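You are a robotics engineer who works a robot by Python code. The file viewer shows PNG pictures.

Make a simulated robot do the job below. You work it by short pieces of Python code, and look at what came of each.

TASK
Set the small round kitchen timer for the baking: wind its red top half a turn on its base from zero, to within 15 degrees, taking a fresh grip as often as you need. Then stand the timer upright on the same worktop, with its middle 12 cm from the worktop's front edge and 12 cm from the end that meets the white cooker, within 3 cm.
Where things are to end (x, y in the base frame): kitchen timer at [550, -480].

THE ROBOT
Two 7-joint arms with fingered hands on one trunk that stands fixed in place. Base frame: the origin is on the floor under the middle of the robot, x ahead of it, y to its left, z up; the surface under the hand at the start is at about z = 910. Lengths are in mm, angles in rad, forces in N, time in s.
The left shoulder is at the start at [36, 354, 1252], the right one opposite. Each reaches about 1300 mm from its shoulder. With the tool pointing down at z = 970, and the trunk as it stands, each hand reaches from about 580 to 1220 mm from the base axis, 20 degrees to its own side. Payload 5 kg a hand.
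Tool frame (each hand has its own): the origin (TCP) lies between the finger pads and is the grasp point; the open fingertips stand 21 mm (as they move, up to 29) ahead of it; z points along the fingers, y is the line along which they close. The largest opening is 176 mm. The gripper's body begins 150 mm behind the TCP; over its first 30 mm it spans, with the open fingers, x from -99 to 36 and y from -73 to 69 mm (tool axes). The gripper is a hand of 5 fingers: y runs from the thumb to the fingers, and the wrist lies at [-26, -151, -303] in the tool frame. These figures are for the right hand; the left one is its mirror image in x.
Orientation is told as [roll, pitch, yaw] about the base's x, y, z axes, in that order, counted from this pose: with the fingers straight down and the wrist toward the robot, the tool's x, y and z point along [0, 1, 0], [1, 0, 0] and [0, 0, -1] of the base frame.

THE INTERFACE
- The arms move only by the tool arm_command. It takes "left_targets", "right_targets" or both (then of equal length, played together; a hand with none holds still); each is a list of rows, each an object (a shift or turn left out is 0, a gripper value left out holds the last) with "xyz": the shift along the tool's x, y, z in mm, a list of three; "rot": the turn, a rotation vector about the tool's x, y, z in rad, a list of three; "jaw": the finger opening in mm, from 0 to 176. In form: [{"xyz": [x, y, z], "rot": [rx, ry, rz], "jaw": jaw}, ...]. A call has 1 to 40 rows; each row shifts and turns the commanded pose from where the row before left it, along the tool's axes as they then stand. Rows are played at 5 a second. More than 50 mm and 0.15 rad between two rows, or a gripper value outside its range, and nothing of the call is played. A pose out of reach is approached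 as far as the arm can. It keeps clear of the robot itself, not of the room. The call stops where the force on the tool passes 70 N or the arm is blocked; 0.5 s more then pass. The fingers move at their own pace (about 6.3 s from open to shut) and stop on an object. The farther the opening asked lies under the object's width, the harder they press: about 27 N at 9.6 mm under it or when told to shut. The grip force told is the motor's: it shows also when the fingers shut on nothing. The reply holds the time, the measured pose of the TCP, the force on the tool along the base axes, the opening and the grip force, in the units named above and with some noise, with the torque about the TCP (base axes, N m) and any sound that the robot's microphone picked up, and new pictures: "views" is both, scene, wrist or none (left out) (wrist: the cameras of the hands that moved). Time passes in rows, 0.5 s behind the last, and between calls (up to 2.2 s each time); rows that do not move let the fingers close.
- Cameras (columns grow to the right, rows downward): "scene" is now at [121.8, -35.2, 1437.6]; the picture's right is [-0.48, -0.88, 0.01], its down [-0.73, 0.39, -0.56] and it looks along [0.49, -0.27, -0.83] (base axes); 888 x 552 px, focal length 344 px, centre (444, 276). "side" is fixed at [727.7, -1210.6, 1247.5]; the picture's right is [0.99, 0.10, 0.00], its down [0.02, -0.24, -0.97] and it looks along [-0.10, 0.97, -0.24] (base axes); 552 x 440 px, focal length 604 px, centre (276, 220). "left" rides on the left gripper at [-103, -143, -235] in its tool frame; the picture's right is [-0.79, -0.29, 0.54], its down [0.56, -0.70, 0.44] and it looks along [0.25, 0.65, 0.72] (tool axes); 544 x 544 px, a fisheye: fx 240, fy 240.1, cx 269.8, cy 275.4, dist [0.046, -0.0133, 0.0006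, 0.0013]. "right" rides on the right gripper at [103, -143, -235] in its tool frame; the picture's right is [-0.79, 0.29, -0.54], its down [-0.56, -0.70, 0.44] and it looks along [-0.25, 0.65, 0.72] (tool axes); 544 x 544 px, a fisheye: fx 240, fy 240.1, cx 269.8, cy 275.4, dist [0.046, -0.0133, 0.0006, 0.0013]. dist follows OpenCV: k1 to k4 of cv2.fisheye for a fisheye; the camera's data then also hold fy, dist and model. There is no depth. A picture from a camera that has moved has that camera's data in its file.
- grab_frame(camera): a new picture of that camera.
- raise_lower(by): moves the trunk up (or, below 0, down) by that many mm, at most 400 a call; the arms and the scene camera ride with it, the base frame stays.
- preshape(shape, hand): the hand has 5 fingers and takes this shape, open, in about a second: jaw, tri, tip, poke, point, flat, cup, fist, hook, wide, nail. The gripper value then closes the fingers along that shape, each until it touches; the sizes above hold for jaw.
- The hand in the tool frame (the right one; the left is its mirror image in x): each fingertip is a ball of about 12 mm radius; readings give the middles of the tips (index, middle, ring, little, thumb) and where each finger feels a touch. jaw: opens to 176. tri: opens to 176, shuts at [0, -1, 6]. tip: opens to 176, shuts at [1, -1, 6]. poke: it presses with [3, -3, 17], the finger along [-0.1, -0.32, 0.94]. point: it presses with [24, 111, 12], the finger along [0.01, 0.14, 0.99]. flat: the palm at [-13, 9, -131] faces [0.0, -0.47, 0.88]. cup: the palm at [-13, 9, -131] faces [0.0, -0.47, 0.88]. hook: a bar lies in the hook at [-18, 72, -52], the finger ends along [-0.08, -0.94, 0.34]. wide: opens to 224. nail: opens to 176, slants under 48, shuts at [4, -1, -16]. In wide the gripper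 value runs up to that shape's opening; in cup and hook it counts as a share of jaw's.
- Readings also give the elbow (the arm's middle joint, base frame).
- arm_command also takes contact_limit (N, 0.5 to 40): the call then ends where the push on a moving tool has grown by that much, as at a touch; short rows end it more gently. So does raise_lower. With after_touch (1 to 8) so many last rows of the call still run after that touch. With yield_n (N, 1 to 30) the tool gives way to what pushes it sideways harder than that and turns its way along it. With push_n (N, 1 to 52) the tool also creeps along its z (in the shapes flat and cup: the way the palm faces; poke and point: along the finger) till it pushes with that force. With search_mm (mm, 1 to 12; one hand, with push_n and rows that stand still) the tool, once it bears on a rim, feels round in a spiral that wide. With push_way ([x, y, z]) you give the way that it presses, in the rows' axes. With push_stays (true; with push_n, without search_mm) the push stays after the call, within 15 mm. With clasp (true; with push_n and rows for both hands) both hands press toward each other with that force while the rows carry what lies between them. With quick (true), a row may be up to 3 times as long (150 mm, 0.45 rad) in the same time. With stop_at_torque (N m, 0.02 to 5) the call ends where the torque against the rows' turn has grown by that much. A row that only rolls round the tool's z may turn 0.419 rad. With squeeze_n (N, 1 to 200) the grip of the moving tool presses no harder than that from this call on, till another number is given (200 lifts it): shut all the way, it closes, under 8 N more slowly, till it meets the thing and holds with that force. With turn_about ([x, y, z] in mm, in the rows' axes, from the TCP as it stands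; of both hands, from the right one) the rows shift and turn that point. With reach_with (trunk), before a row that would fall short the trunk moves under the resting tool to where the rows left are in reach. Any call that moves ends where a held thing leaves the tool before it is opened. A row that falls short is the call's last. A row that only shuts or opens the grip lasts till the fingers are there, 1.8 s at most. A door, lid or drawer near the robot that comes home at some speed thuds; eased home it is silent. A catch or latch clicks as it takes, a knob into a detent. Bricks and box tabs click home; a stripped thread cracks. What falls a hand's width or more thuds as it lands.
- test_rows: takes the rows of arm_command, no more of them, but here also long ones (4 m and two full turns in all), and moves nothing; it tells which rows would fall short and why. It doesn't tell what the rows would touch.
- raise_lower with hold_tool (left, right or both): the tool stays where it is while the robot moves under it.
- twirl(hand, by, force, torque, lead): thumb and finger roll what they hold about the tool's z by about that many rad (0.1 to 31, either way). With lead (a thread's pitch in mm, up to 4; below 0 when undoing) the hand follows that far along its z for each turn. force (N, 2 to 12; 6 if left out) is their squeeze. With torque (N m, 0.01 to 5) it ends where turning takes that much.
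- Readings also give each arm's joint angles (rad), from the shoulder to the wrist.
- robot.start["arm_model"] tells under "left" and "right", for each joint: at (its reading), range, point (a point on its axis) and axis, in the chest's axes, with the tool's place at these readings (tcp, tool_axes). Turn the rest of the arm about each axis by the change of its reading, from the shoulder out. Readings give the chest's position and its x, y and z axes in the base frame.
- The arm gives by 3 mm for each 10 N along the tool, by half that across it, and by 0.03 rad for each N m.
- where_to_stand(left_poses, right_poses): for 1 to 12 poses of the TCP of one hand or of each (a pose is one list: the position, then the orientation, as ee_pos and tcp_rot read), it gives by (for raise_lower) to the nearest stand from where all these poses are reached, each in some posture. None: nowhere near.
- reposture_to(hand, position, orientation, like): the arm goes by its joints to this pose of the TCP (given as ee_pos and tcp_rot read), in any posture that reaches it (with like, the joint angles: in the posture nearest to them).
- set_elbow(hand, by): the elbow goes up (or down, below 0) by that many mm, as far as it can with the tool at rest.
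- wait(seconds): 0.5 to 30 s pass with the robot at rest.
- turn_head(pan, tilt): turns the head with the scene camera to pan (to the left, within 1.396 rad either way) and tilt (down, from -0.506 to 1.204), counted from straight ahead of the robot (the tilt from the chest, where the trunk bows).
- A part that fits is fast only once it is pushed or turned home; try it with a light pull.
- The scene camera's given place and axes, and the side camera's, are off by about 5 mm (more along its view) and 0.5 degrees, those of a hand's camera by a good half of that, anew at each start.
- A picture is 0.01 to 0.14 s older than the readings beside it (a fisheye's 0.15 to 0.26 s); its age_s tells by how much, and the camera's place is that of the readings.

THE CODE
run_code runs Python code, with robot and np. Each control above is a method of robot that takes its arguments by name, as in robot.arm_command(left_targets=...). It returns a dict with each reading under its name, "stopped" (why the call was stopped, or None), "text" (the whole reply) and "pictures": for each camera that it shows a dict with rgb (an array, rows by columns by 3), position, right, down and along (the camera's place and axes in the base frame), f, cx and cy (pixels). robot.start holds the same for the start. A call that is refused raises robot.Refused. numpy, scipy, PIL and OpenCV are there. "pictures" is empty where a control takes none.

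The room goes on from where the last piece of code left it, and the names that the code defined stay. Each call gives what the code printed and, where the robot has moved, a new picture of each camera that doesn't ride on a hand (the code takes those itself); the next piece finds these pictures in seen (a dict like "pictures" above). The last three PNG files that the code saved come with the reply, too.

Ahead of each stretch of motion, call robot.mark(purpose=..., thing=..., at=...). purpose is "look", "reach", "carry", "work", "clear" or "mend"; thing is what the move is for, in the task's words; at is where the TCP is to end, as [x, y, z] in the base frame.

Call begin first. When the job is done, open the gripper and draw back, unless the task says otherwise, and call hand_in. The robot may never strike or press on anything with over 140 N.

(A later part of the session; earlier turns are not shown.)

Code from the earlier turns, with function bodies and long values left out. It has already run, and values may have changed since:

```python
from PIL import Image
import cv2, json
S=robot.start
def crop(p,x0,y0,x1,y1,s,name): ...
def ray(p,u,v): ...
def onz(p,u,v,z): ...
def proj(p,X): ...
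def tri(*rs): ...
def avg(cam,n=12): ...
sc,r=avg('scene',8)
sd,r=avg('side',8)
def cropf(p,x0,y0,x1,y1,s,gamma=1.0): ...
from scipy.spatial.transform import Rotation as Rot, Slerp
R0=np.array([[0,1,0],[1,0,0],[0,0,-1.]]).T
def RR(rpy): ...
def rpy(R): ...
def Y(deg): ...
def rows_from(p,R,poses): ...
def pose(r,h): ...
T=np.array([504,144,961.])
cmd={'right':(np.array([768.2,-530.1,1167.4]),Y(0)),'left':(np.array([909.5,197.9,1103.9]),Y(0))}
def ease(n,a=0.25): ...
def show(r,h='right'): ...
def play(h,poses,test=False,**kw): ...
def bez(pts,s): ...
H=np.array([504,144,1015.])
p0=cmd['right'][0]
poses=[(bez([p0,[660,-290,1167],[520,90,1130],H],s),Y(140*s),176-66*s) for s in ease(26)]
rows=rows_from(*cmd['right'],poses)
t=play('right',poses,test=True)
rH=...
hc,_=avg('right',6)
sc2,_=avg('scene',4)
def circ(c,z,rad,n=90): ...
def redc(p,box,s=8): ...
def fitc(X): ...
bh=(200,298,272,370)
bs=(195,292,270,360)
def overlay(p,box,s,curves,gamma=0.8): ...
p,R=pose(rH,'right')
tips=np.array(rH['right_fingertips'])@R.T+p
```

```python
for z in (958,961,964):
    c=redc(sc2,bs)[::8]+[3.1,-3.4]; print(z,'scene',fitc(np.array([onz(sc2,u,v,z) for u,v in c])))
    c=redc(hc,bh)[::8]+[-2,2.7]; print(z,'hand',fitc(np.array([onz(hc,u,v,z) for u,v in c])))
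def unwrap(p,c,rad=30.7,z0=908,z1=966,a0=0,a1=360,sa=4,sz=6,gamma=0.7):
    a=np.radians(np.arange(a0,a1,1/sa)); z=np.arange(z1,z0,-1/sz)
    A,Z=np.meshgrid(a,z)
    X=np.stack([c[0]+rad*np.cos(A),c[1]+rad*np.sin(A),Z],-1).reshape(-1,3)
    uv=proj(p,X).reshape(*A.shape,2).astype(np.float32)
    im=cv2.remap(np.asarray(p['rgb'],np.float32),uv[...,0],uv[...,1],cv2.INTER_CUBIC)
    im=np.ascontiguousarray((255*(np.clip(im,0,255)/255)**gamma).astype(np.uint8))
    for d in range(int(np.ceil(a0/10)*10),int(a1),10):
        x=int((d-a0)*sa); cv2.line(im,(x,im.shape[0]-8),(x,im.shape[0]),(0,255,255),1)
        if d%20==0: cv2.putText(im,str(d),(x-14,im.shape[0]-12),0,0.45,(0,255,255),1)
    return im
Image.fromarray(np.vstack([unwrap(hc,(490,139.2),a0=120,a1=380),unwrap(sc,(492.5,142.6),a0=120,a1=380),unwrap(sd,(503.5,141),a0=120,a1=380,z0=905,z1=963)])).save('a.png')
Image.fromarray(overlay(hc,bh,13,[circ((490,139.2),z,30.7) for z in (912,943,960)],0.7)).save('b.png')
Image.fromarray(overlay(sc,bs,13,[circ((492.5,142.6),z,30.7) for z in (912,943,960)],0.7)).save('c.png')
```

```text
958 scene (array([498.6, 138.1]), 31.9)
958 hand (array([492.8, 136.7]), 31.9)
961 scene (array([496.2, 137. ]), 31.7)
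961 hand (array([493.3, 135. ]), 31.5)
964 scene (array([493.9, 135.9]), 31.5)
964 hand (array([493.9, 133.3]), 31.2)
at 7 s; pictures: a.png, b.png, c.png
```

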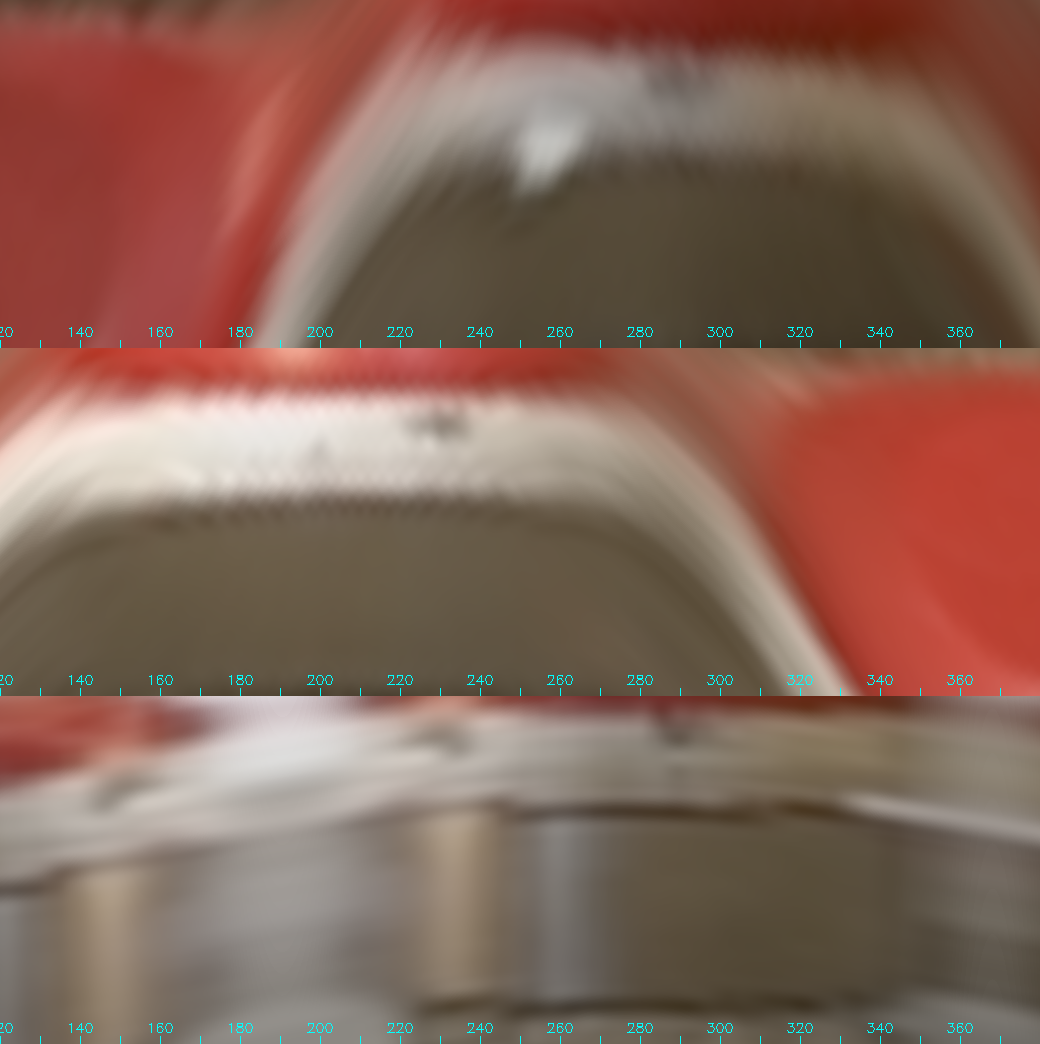

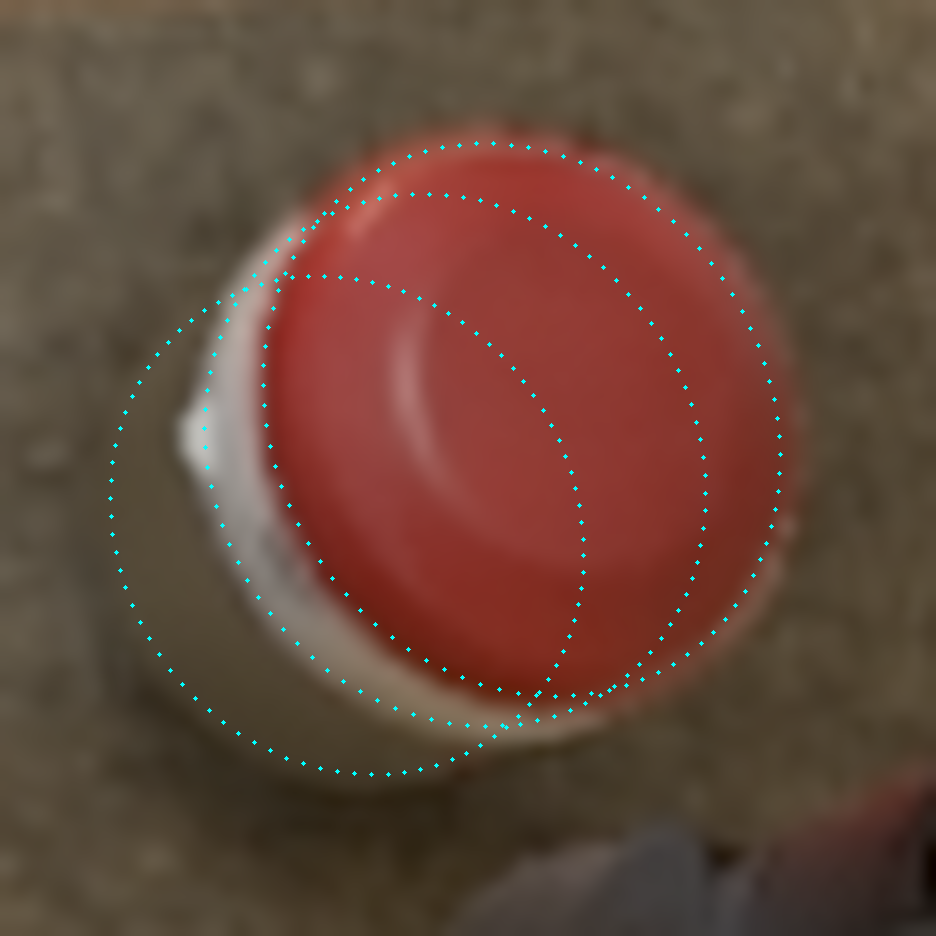

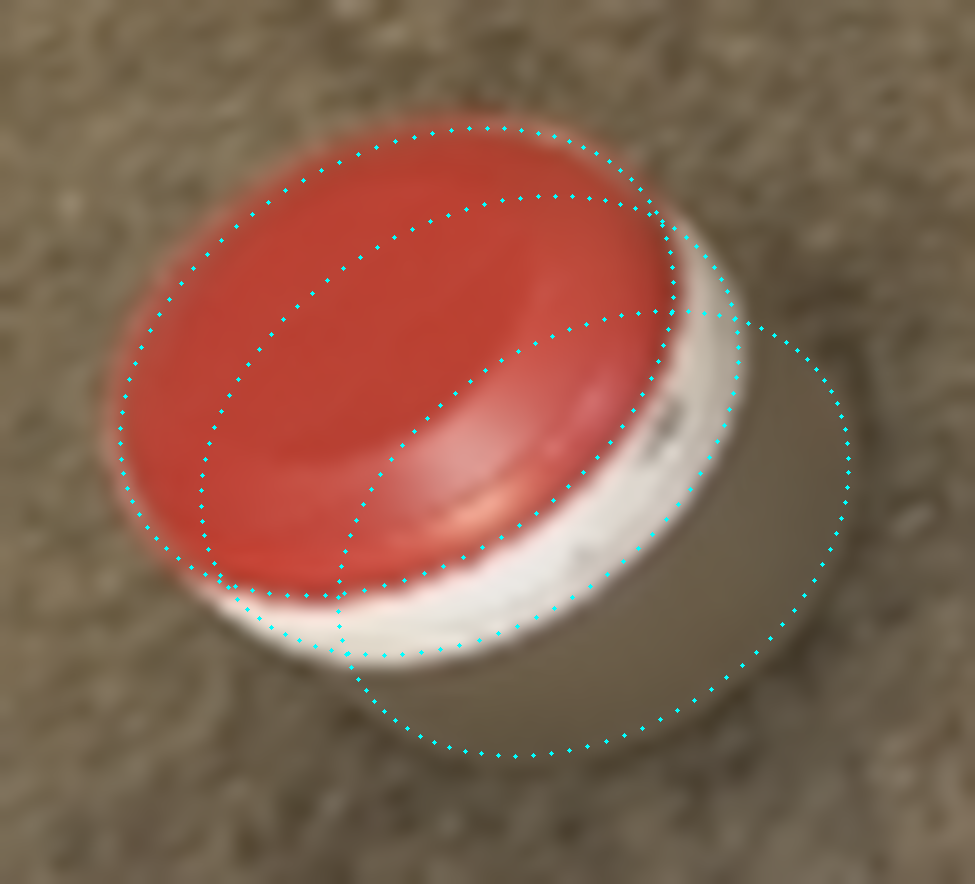

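```python
def redmap(p,box,s):
    a=np.asarray(p['rgb'],float)[box[1]:box[3],box[0]:box[2]]
    m=(a[...,0]-a[...,1])/(a[...,0]+a[...,1]+1)
    return cv2.resize((np.clip(m/0.3,0,1)*255).astype(np.uint8),None,fx=s,fy=s,interpolation=cv2.INTER_NEAREST)
Image.fromarray(redmap(hc,bh,12)).save('a.png')
Image.fromarray(redmap(sd,(218,184,262,228),18)).save('b.png')
a=rH['pictures']['right']['rgb'][bh[1]:bh[3],bh[0]:bh[2]]
Image.fromarray(cv2.resize((255*(a/255.)**0.6).astype(np.uint8),None,fx=12,fy=12,interpolation=cv2.INTER_NEAREST)).save('c.png')
```

```text
at 7 s; pictures: a.png, b.png, c.png
```

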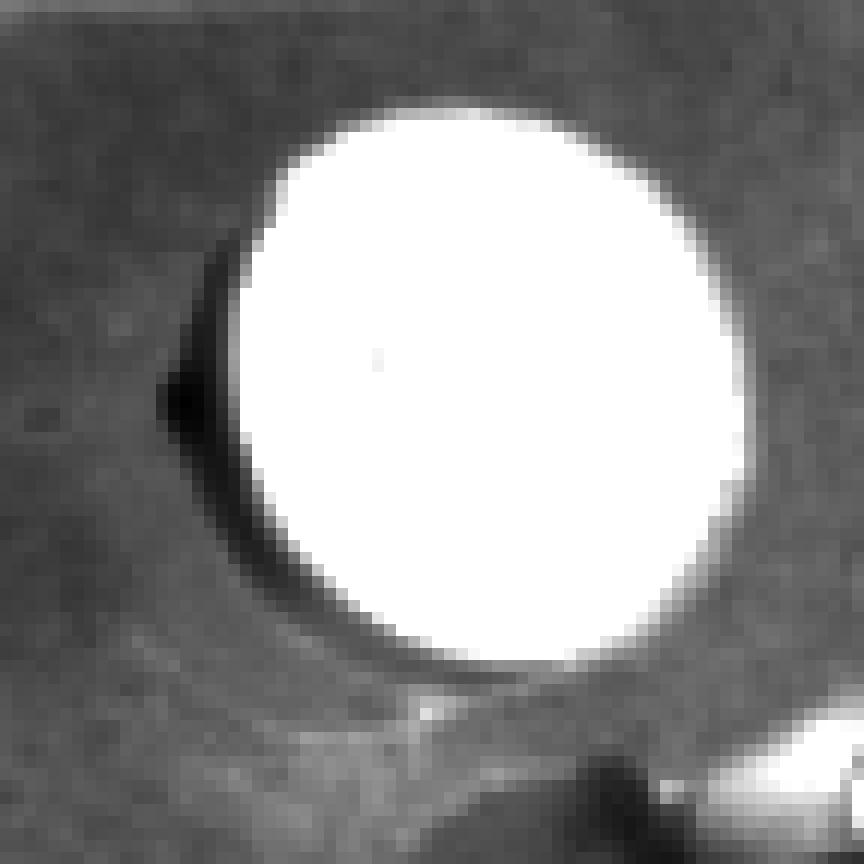

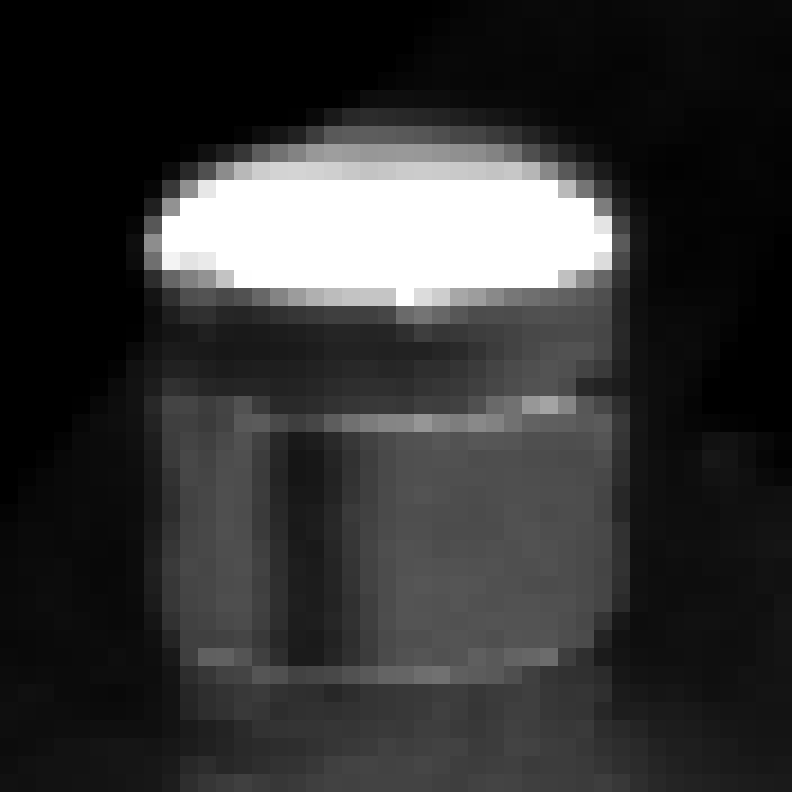

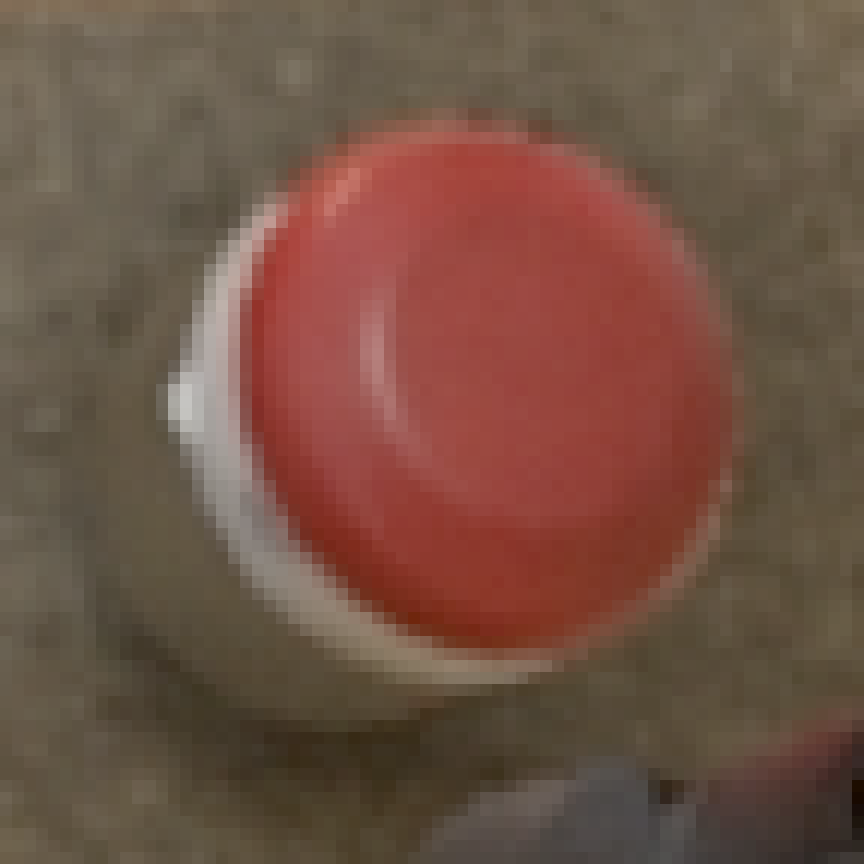

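```python
cmd['right']=pose(rH,'right')
p0=cmd['right'][0]
G=np.array([495.2,137.0,962.])
poses=[(bez([p0,G+[0,0,30],G],s),Y(140),110-30*s) for s in ease(7)]
robot.mark(purpose='reach',thing='red top of the kitchen timer',at=G.tolist())
poses+=[(G,Y(140),66)]
r=play('right',poses,views='both'); show(r)
r1=r
p,R=pose(r,'right'); tips=np.array(r['right_fingertips'])@R.T+p; print(tips)
Image.fromarray(overlay(r['pictures']['scene'],(160,260,290,380),7,[tips])).save('b.png')
Image.fromarray(overlay(r['pictures']['right'],(195,260,325,400),7,[tips])).save('c.png')
```

```text
time: 9.8
right_ee_pos: [496.2, 137.4, 962.6]
right_tcp_rot: [-0.001, 0.002, 2.445]
right_contact_force: [0.2, -0.1, 0.5]
right_wrist_torque: [-0.03, 0.02, 0.04]
right_width: 65.6
right_grip_force: 0.1
right_shape: tri
right_fingertips: [[14.8, 44.3, 7.1], [-15.1, 45.5, 6.3], [-43.2, -13.2, -98.7], [-64.0, -14.3, -110.3], [0.2, -44.8, 4.8]]
right_joint angles: [1.29, 0.07, -1.126, 1.644, 1.749, -1.611, -0.904]
right_elbow: [511.3, -354.5, 1098.1]
right joints allow a turn about the tool's z of: [3.665, -0.698]
trunk travel left (down, up): [-412.0, 389.0]
chest position: [34.4, -0.7, 1253.8]
stopped: None
[[ 452.74019245  154.46740793  955.39661784]
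 [ 471.00203424  178.17205688  956.22411578]
 [ 533.827454    162.11759669 1061.36935314]
 [ 547.99135574  177.37211843 1072.99232409]
 [ 530.44512345  108.50014048  957.88941194]]
at 10 s; pictures: scene, side, b.png, c.png
```

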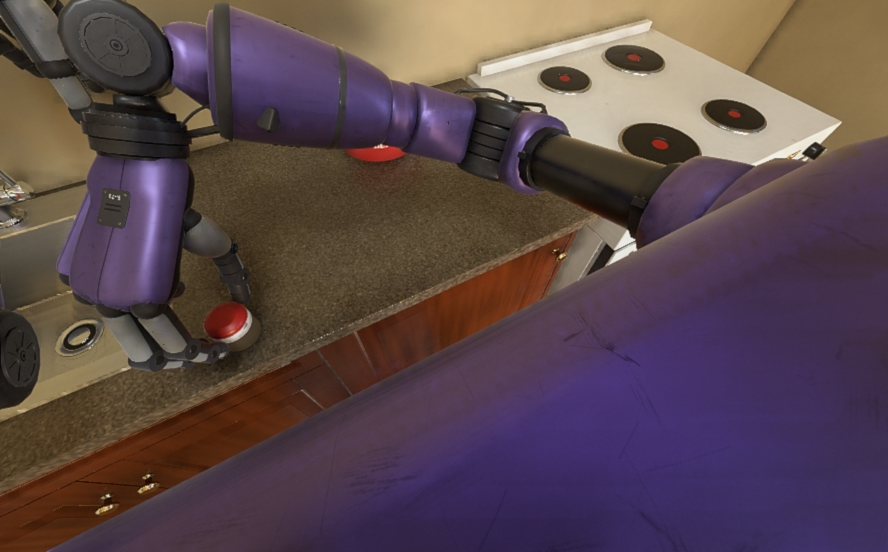

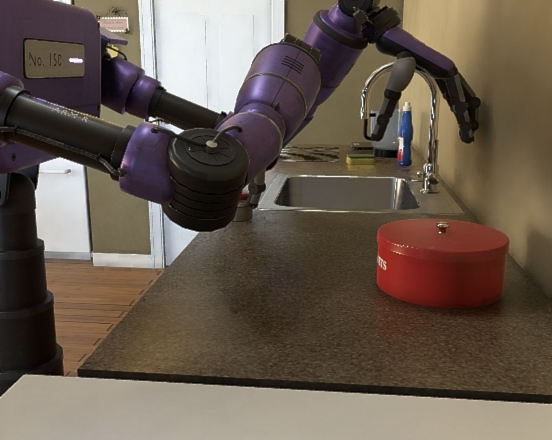

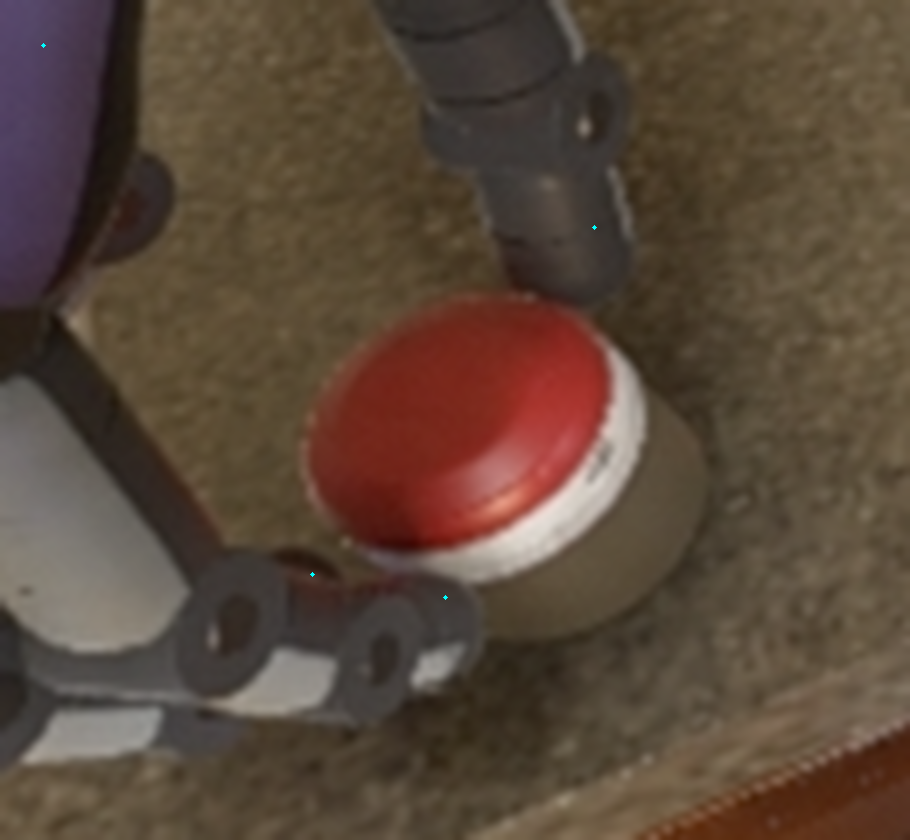

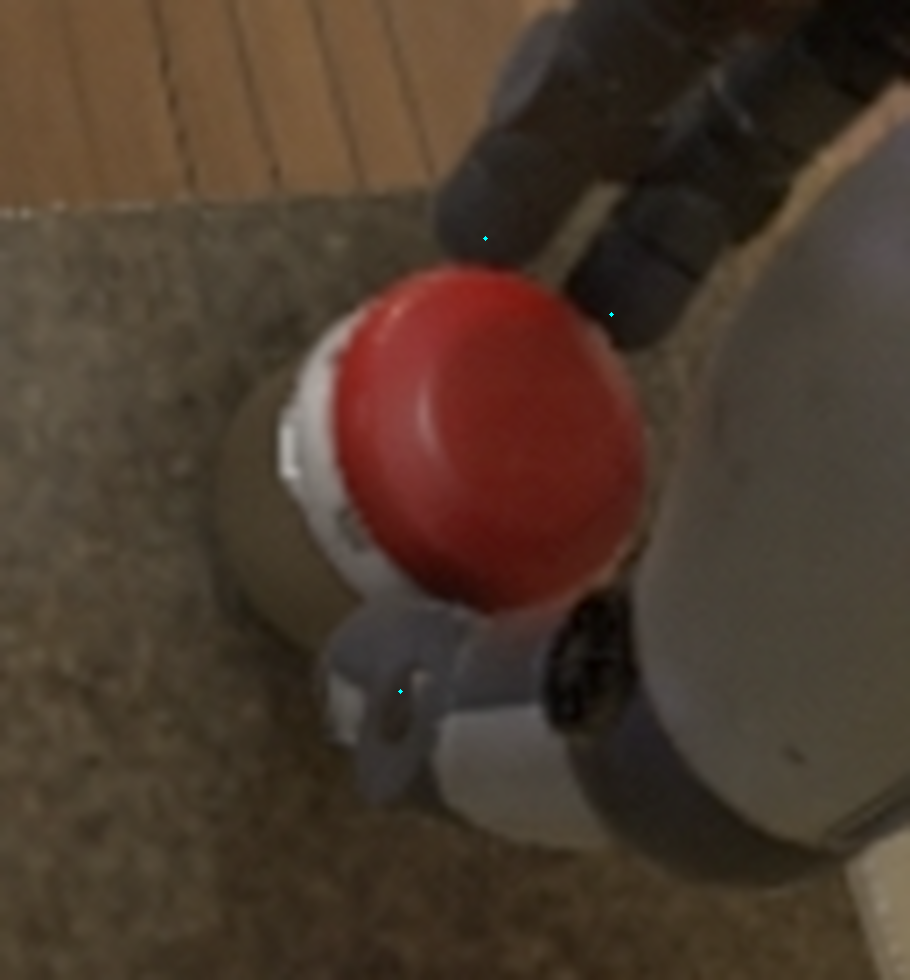

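```python
r=robot.arm_command(right_targets=[{'jaw':44},{},{}],views='both'); show(r)
r2=r
p,R=pose(r,'right'); tips=np.array(r['right_fingertips'])@R.T+p; print(tips)
print(fitc(np.array(r['right_fingertips'])[[0,1,4]]))
def pics(r):
    Image.fromarray(cropf(r['pictures']['scene'],170,270,290,380,7,0.8)).save('b.png')
    Image.fromarray(cropf(r['pictures']['right'],205,265,315,385,8,0.7)).save('c.png')
pics(r)
```

```text
time: 11.5
right_ee_pos: [496.1, 137.5, 962.6]
right_tcp_rot: [-0.003, 0.004, 2.445]
right_contact_force: [-0.5, -0.2, 0.2]
right_mean force: [-0.11, 0.02, -0.11]
right_wrist_torque: [-0.02, 0.0, -0.01]
right_width: 52.4
right_grip_force: 23.8
right_shape: tri
right_fingertips: [[15.5, 37.5, 7.2], [-15.0, 37.2, 6.1], [-44.2, -10.9, -113.2], [-63.6, -9.6, -121.8], [0.0, -40.9, 5.6]]
right_touch: [[12.1, 28.4, 6.7], [-11.3, 27.9, 5.9], -, -, [0.3, -29.3, 5.0]]
right_joint angles: [1.29, 0.07, -1.126, 1.644, 1.749, -1.611, -0.902]
right_elbow: [511.3, -354.5, 1098.1]
right joints allow a turn about the tool's z of: [3.665, -0.698]
trunk travel left (down, up): [-412.0, 389.0]
chest position: [34.3, -0.7, 1253.8]
stopped: None
[[ 457.42771404  149.66911788  955.20359084]
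 [ 477.22100107  172.87155935  956.39627622]
 [ 532.25392455  164.43960238 1075.97478363]
 [ 543.66080878  180.15648671 1084.62767559]
 [ 527.49935161  111.25696226  957.16366956]]
(array([ 0.6, -0.3]), 40.6)
at 11 s; pictures: scene, side, b.png, c.png
```

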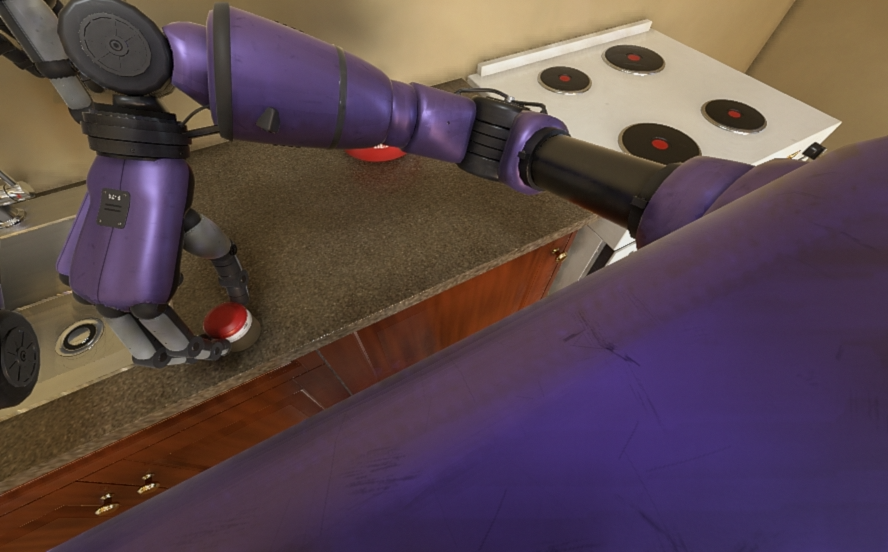

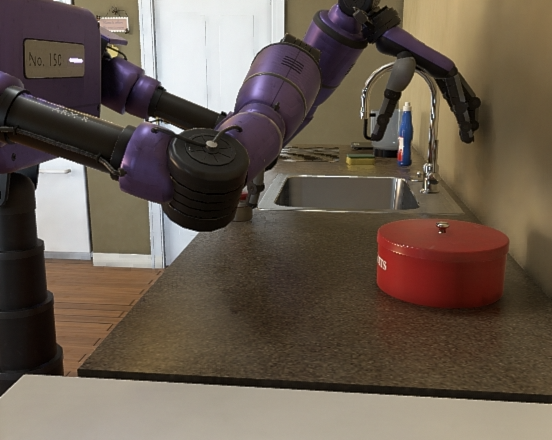

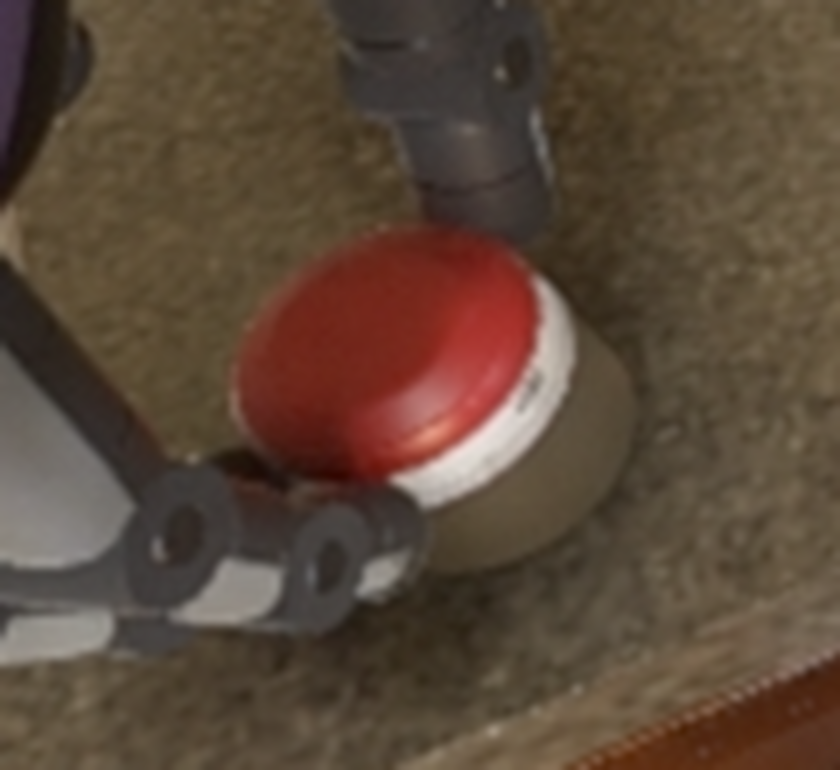

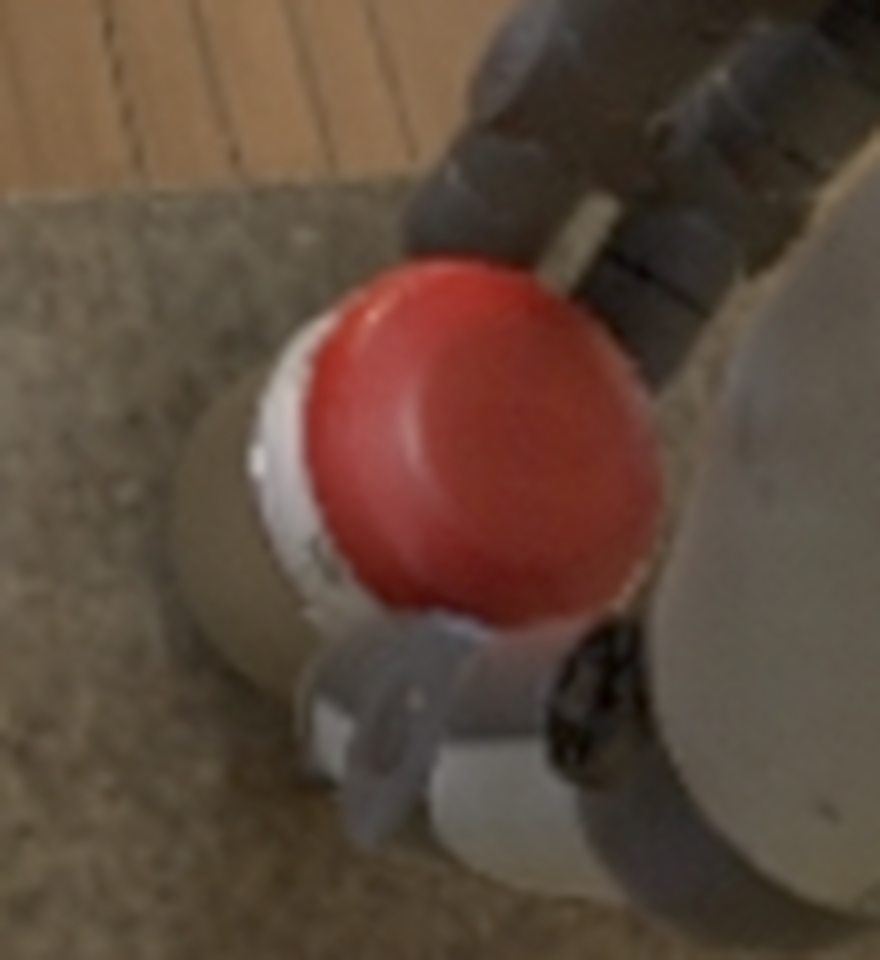

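```python
robot.mark(purpose='work',thing='red top of the kitchen timer',at=[496,137,962])
rows=[{'jaw':40},{},{},{},{}]+[{'rot':[0,0,float(np.radians(d))]} for d in (3,5,7,8,7)]
r=robot.arm_command(right_targets=rows,push_n=18,push_stays=True,stop_at_torque=0.35,views='both'); show(r)
r3=r; pics(r)
```

```text
time: 14.3
right_ee_pos: [497.0, 137.3, 961.6]
right_tcp_rot: [-0.005, 0.006, 1.915]
right_contact_force: [0.5, -1.1, 17.1]
right_still pressing with: 18
right_wrist_torque: [-0.02, -0.08, -0.02]
right_width: 51.6
right_grip_force: 26.9
right_shape: tri
right_fingertips: [[15.2, 37.9, 7.2], [-15.0, 37.2, 6.1], [-44.0, -7.4, -113.4], [-64.7, -10.0, -124.2], [-0.6, -40.4, 5.5]]
right_touch: [[12.6, 29.2, 7.3], [-10.3, 28.0, 6.3], -, -, [-0.4, -31.2, 4.8]]
right_joint angles: [1.253, 0.185, -1.124, 1.873, 1.499, -1.417, -0.351]
right_elbow: [501.3, -415.1, 1082.2]
right joints allow a turn about the tool's z of: [3.142, -1.222]
trunk travel left (down, up): [-412.0, 389.0]
chest position: [33.3, 0.2, 1254.0]
stopped: None
at 14 s; pictures: scene, side, b.png, c.png
```

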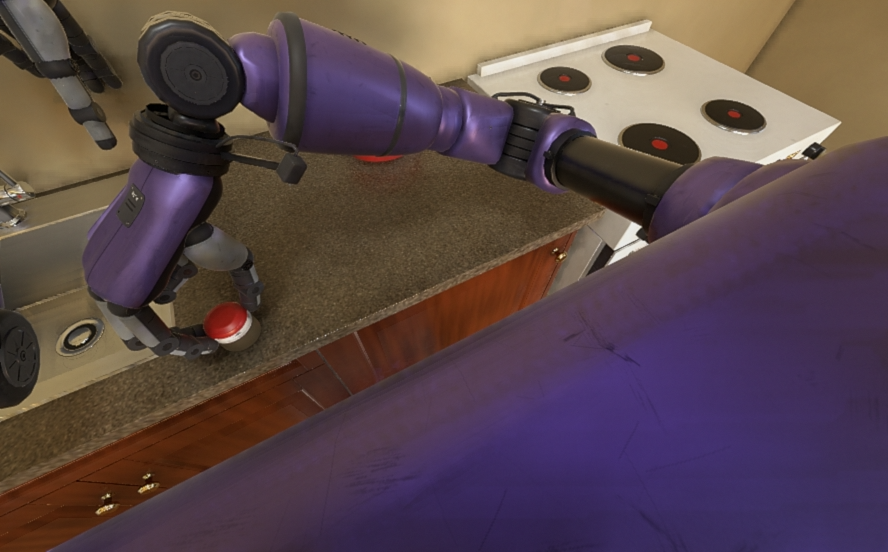

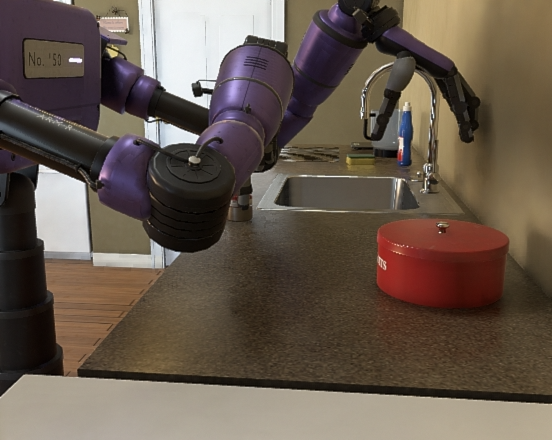

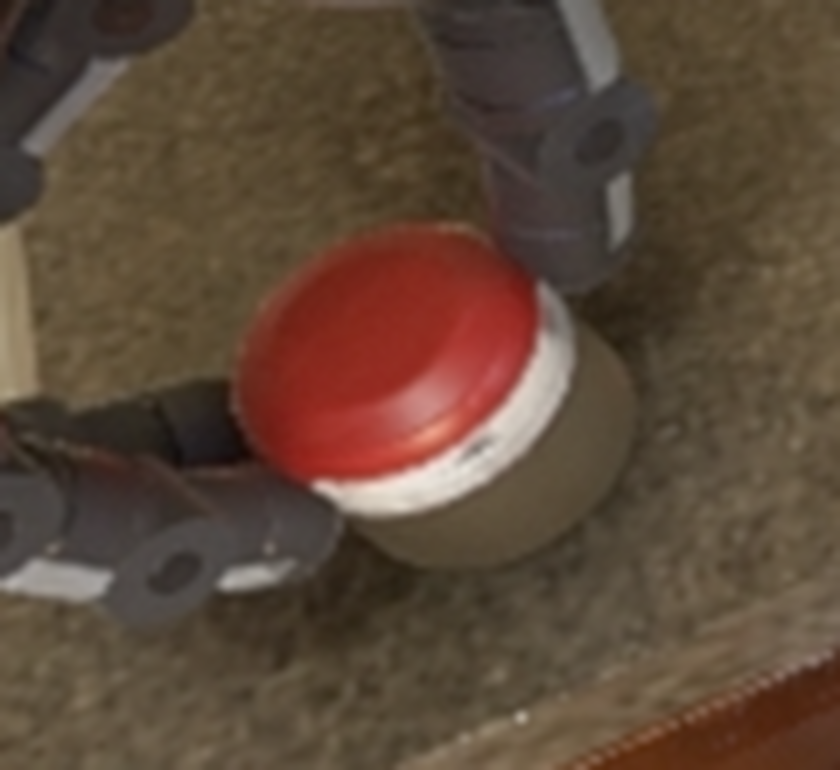

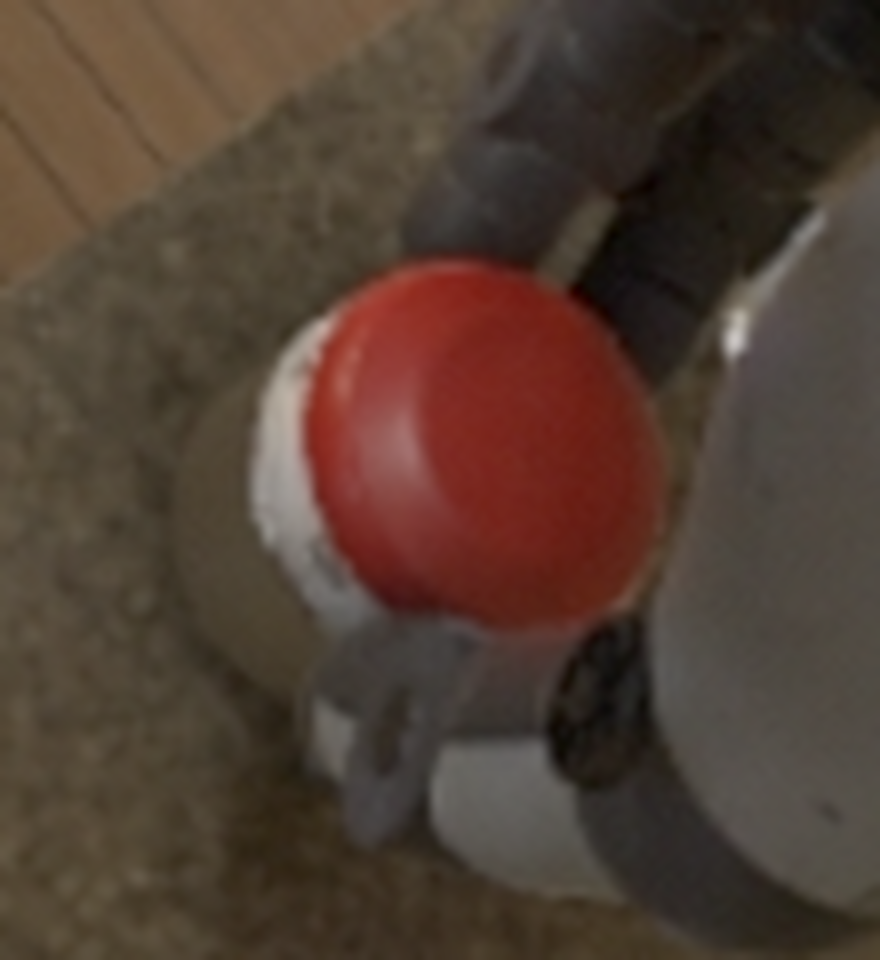

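```python
s3,_=avg('side',4)
Image.fromarray(np.hstack([cropf(sd,218,184,262,228,14,0.7),cropf(s3,218,184,262,228,14,0.7)])).save('a.png')
```

```text
at 14 s; pictures: a.png
```

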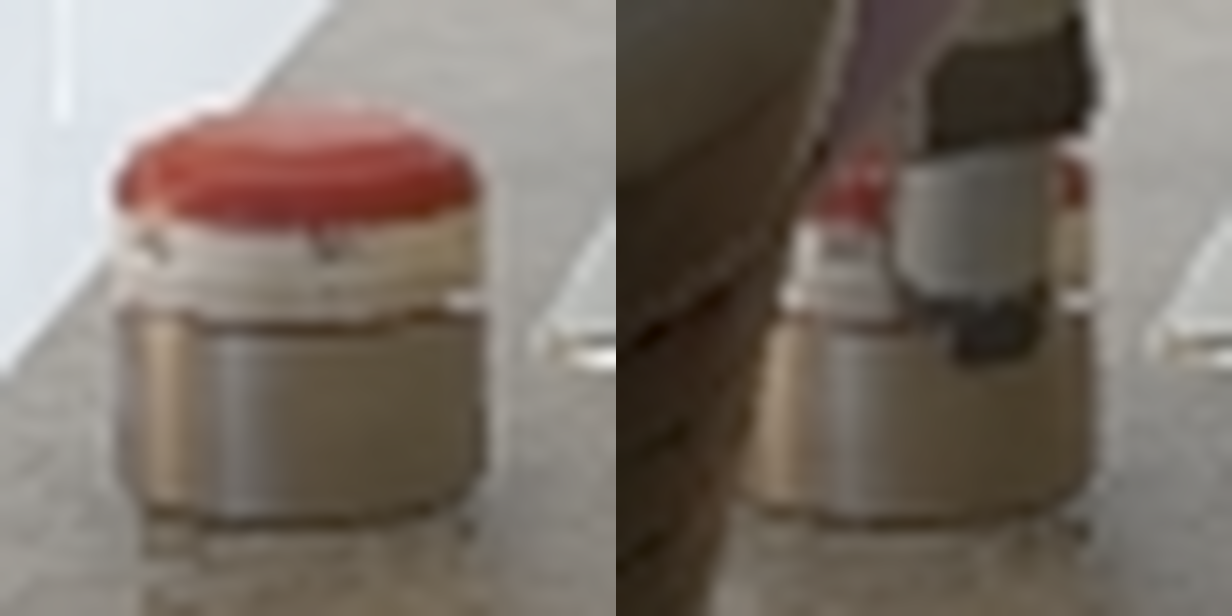

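```python
rows=[{'rot':[0,0,float(np.radians(d))]} for d in (5,8,9,9,9,9,9,9,8)]
r=robot.arm_command(right_targets=rows,push_n=18,push_stays=True,stop_at_torque=0.2,views='both'); show(r)
r4=r; pics(r)
Image.fromarray(np.hstack([cropf(sd,218,184,262,228,14,0.7),cropf(r['pictures']['side'],218,184,262,228,14,0.7)])).save('a.png')
```

```text
time: 16.7
right_ee_pos: [496.9, 137.0, 961.3]
right_tcp_rot: [0.0, 0.001, 0.608]
right_contact_force: [-1.3, -5.5, 17.7]
right_still pressing with: 18
right_wrist_torque: [-0.14, 0.14, 0.02]
right_width: 51.7
right_grip_force: 27.2
right_shape: tri
right_fingertips: [[15.2, 37.9, 7.2], [-15.0, 37.2, 6.1], [-44.0, -7.4, -113.4], [-64.7, -10.0, -124.2], [-0.6, -40.4, 5.5]]
right_touch: [[13.0, 27.6, 7.1], [-10.5, 27.5, 5.7], -, -, [-0.6, -30.8, 4.8]]
right_joint angles: [1.229, 0.091, -1.225, 2.183, 0.717, -1.829, 1.119]
right_elbow: [501.1, -364.0, 1067.2]
right joints allow a turn about the tool's z of: [1.745, -2.618]
trunk travel left (down, up): [-412.0, 389.0]
chest position: [33.4, -0.3, 1254.0]
stopped: None
Traceback (most recent call last):
  File "code13", line 5, in <module>
    Image.fromarray(np.hstack([cropf(sd,218,184,262,228,14,0.7),cropf(r['pictures']['side'],218,184,262,228,14,0.7)])).save('a.png')
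                                                                      ~~~~~~~~~~~~~^^^^^^^^
KeyError: 'side'
at 17 s; pictures: scene, side, b.png, c.png
```

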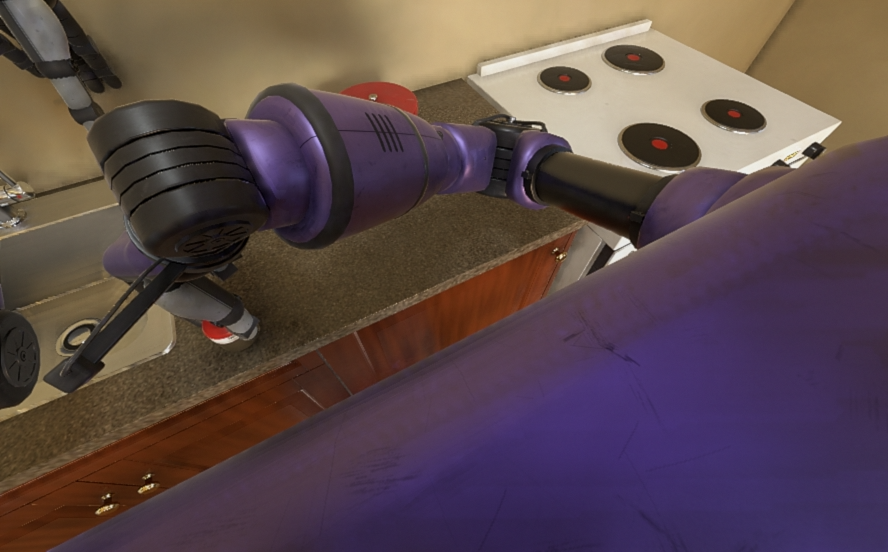

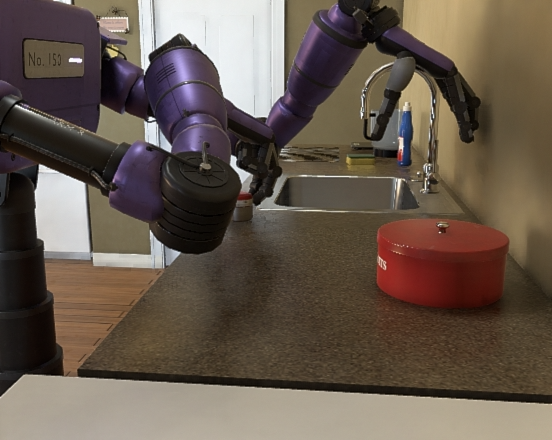

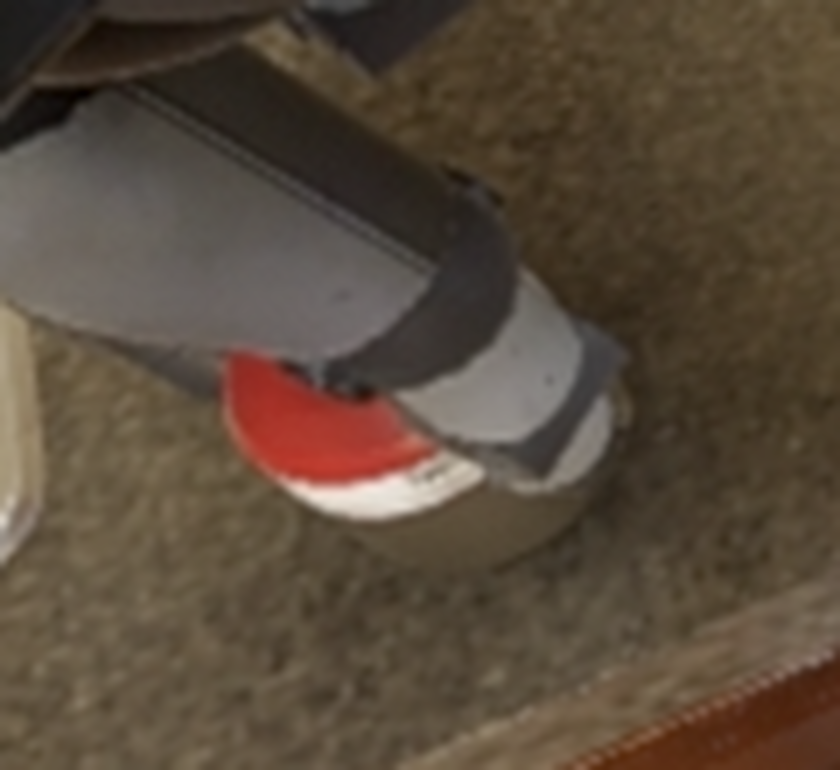

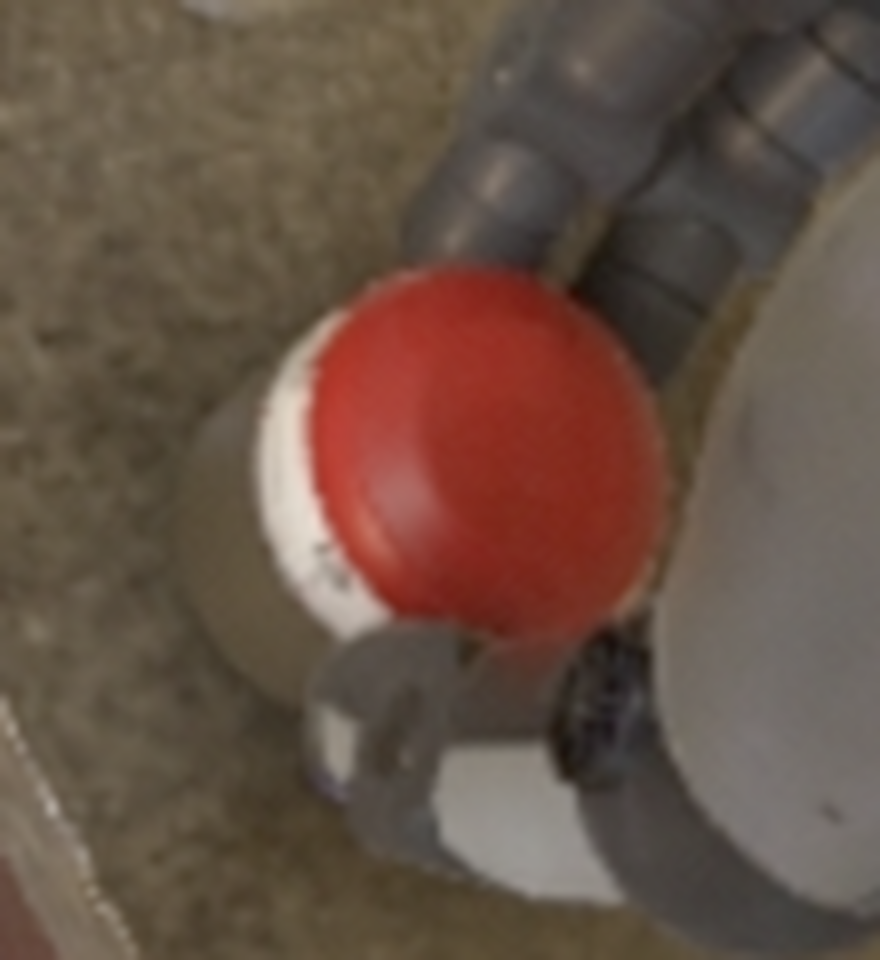

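```python
s4=seen['side']
rows=[{'rot':[0,0,float(np.radians(d))]} for d in (6,9,10,10,10,10,9,7,4.5)]
t=robot.test_rows(right_targets=rows); print(t['text'])
if 'every row' in t['text']:
    r=robot.arm_command(right_targets=rows,push_n=18,push_stays=True,stop_at_torque=0.2,views='both'); show(r)
    r5=r; pics(r)
    s5,_=avg('side',3)
    Image.fromarray(np.hstack([cropf(q,218,184,262,228,10,0.7) for q in (sd,s4,s5)])).save('a.png')
```

```text
every row is in reach
right fingertips at the last pose, as now bent (base frame): [[535.0, 124.0, 947.0], [515.0, 101.0, 948.0], [462.0, 109.0, 1067.0], [446.0, 94.0, 1076.0], [465.0, 163.0, 948.0]]
time: 18.9
right_ee_pos: [495.7, 139.5, 961.6]
right_tcp_rot: [0.009, 0.0, -0.712]
right_contact_force: [-3.8, 4.5, 14.9]
right_still pressing with: 18
right_wrist_torque: [0.05, 0.08, 0.02]
right_width: 51.5
right_grip_force: 27.0
right_shape: tri
right_fingertips: [[15.2, 37.9, 7.2], [-14.9, 35.9, 6.1], [-44.0, -7.4, -113.4], [-64.7, -10.0, -124.2], [-1.4, -41.8, 6.0]]
right_touch: [[12.2, 27.9, 7.5], [-11.5, 27.8, 5.7], -, -, [0.2, -31.0, 5.0]]
right_joint angles: [1.77, -0.213, -1.625, 1.819, 1.389, -2.051, 2.684]
right_elbow: [514.3, -215.0, 1315.3]
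right joints allow a turn about the tool's z of: [0.524, -3.84]
trunk travel left (down, up): [-412.0, 389.0]
chest position: [33.4, 0.6, 1253.9]
stopped: None
at 19 s; pictures: scene, side, b.png, c.png, a.png
```

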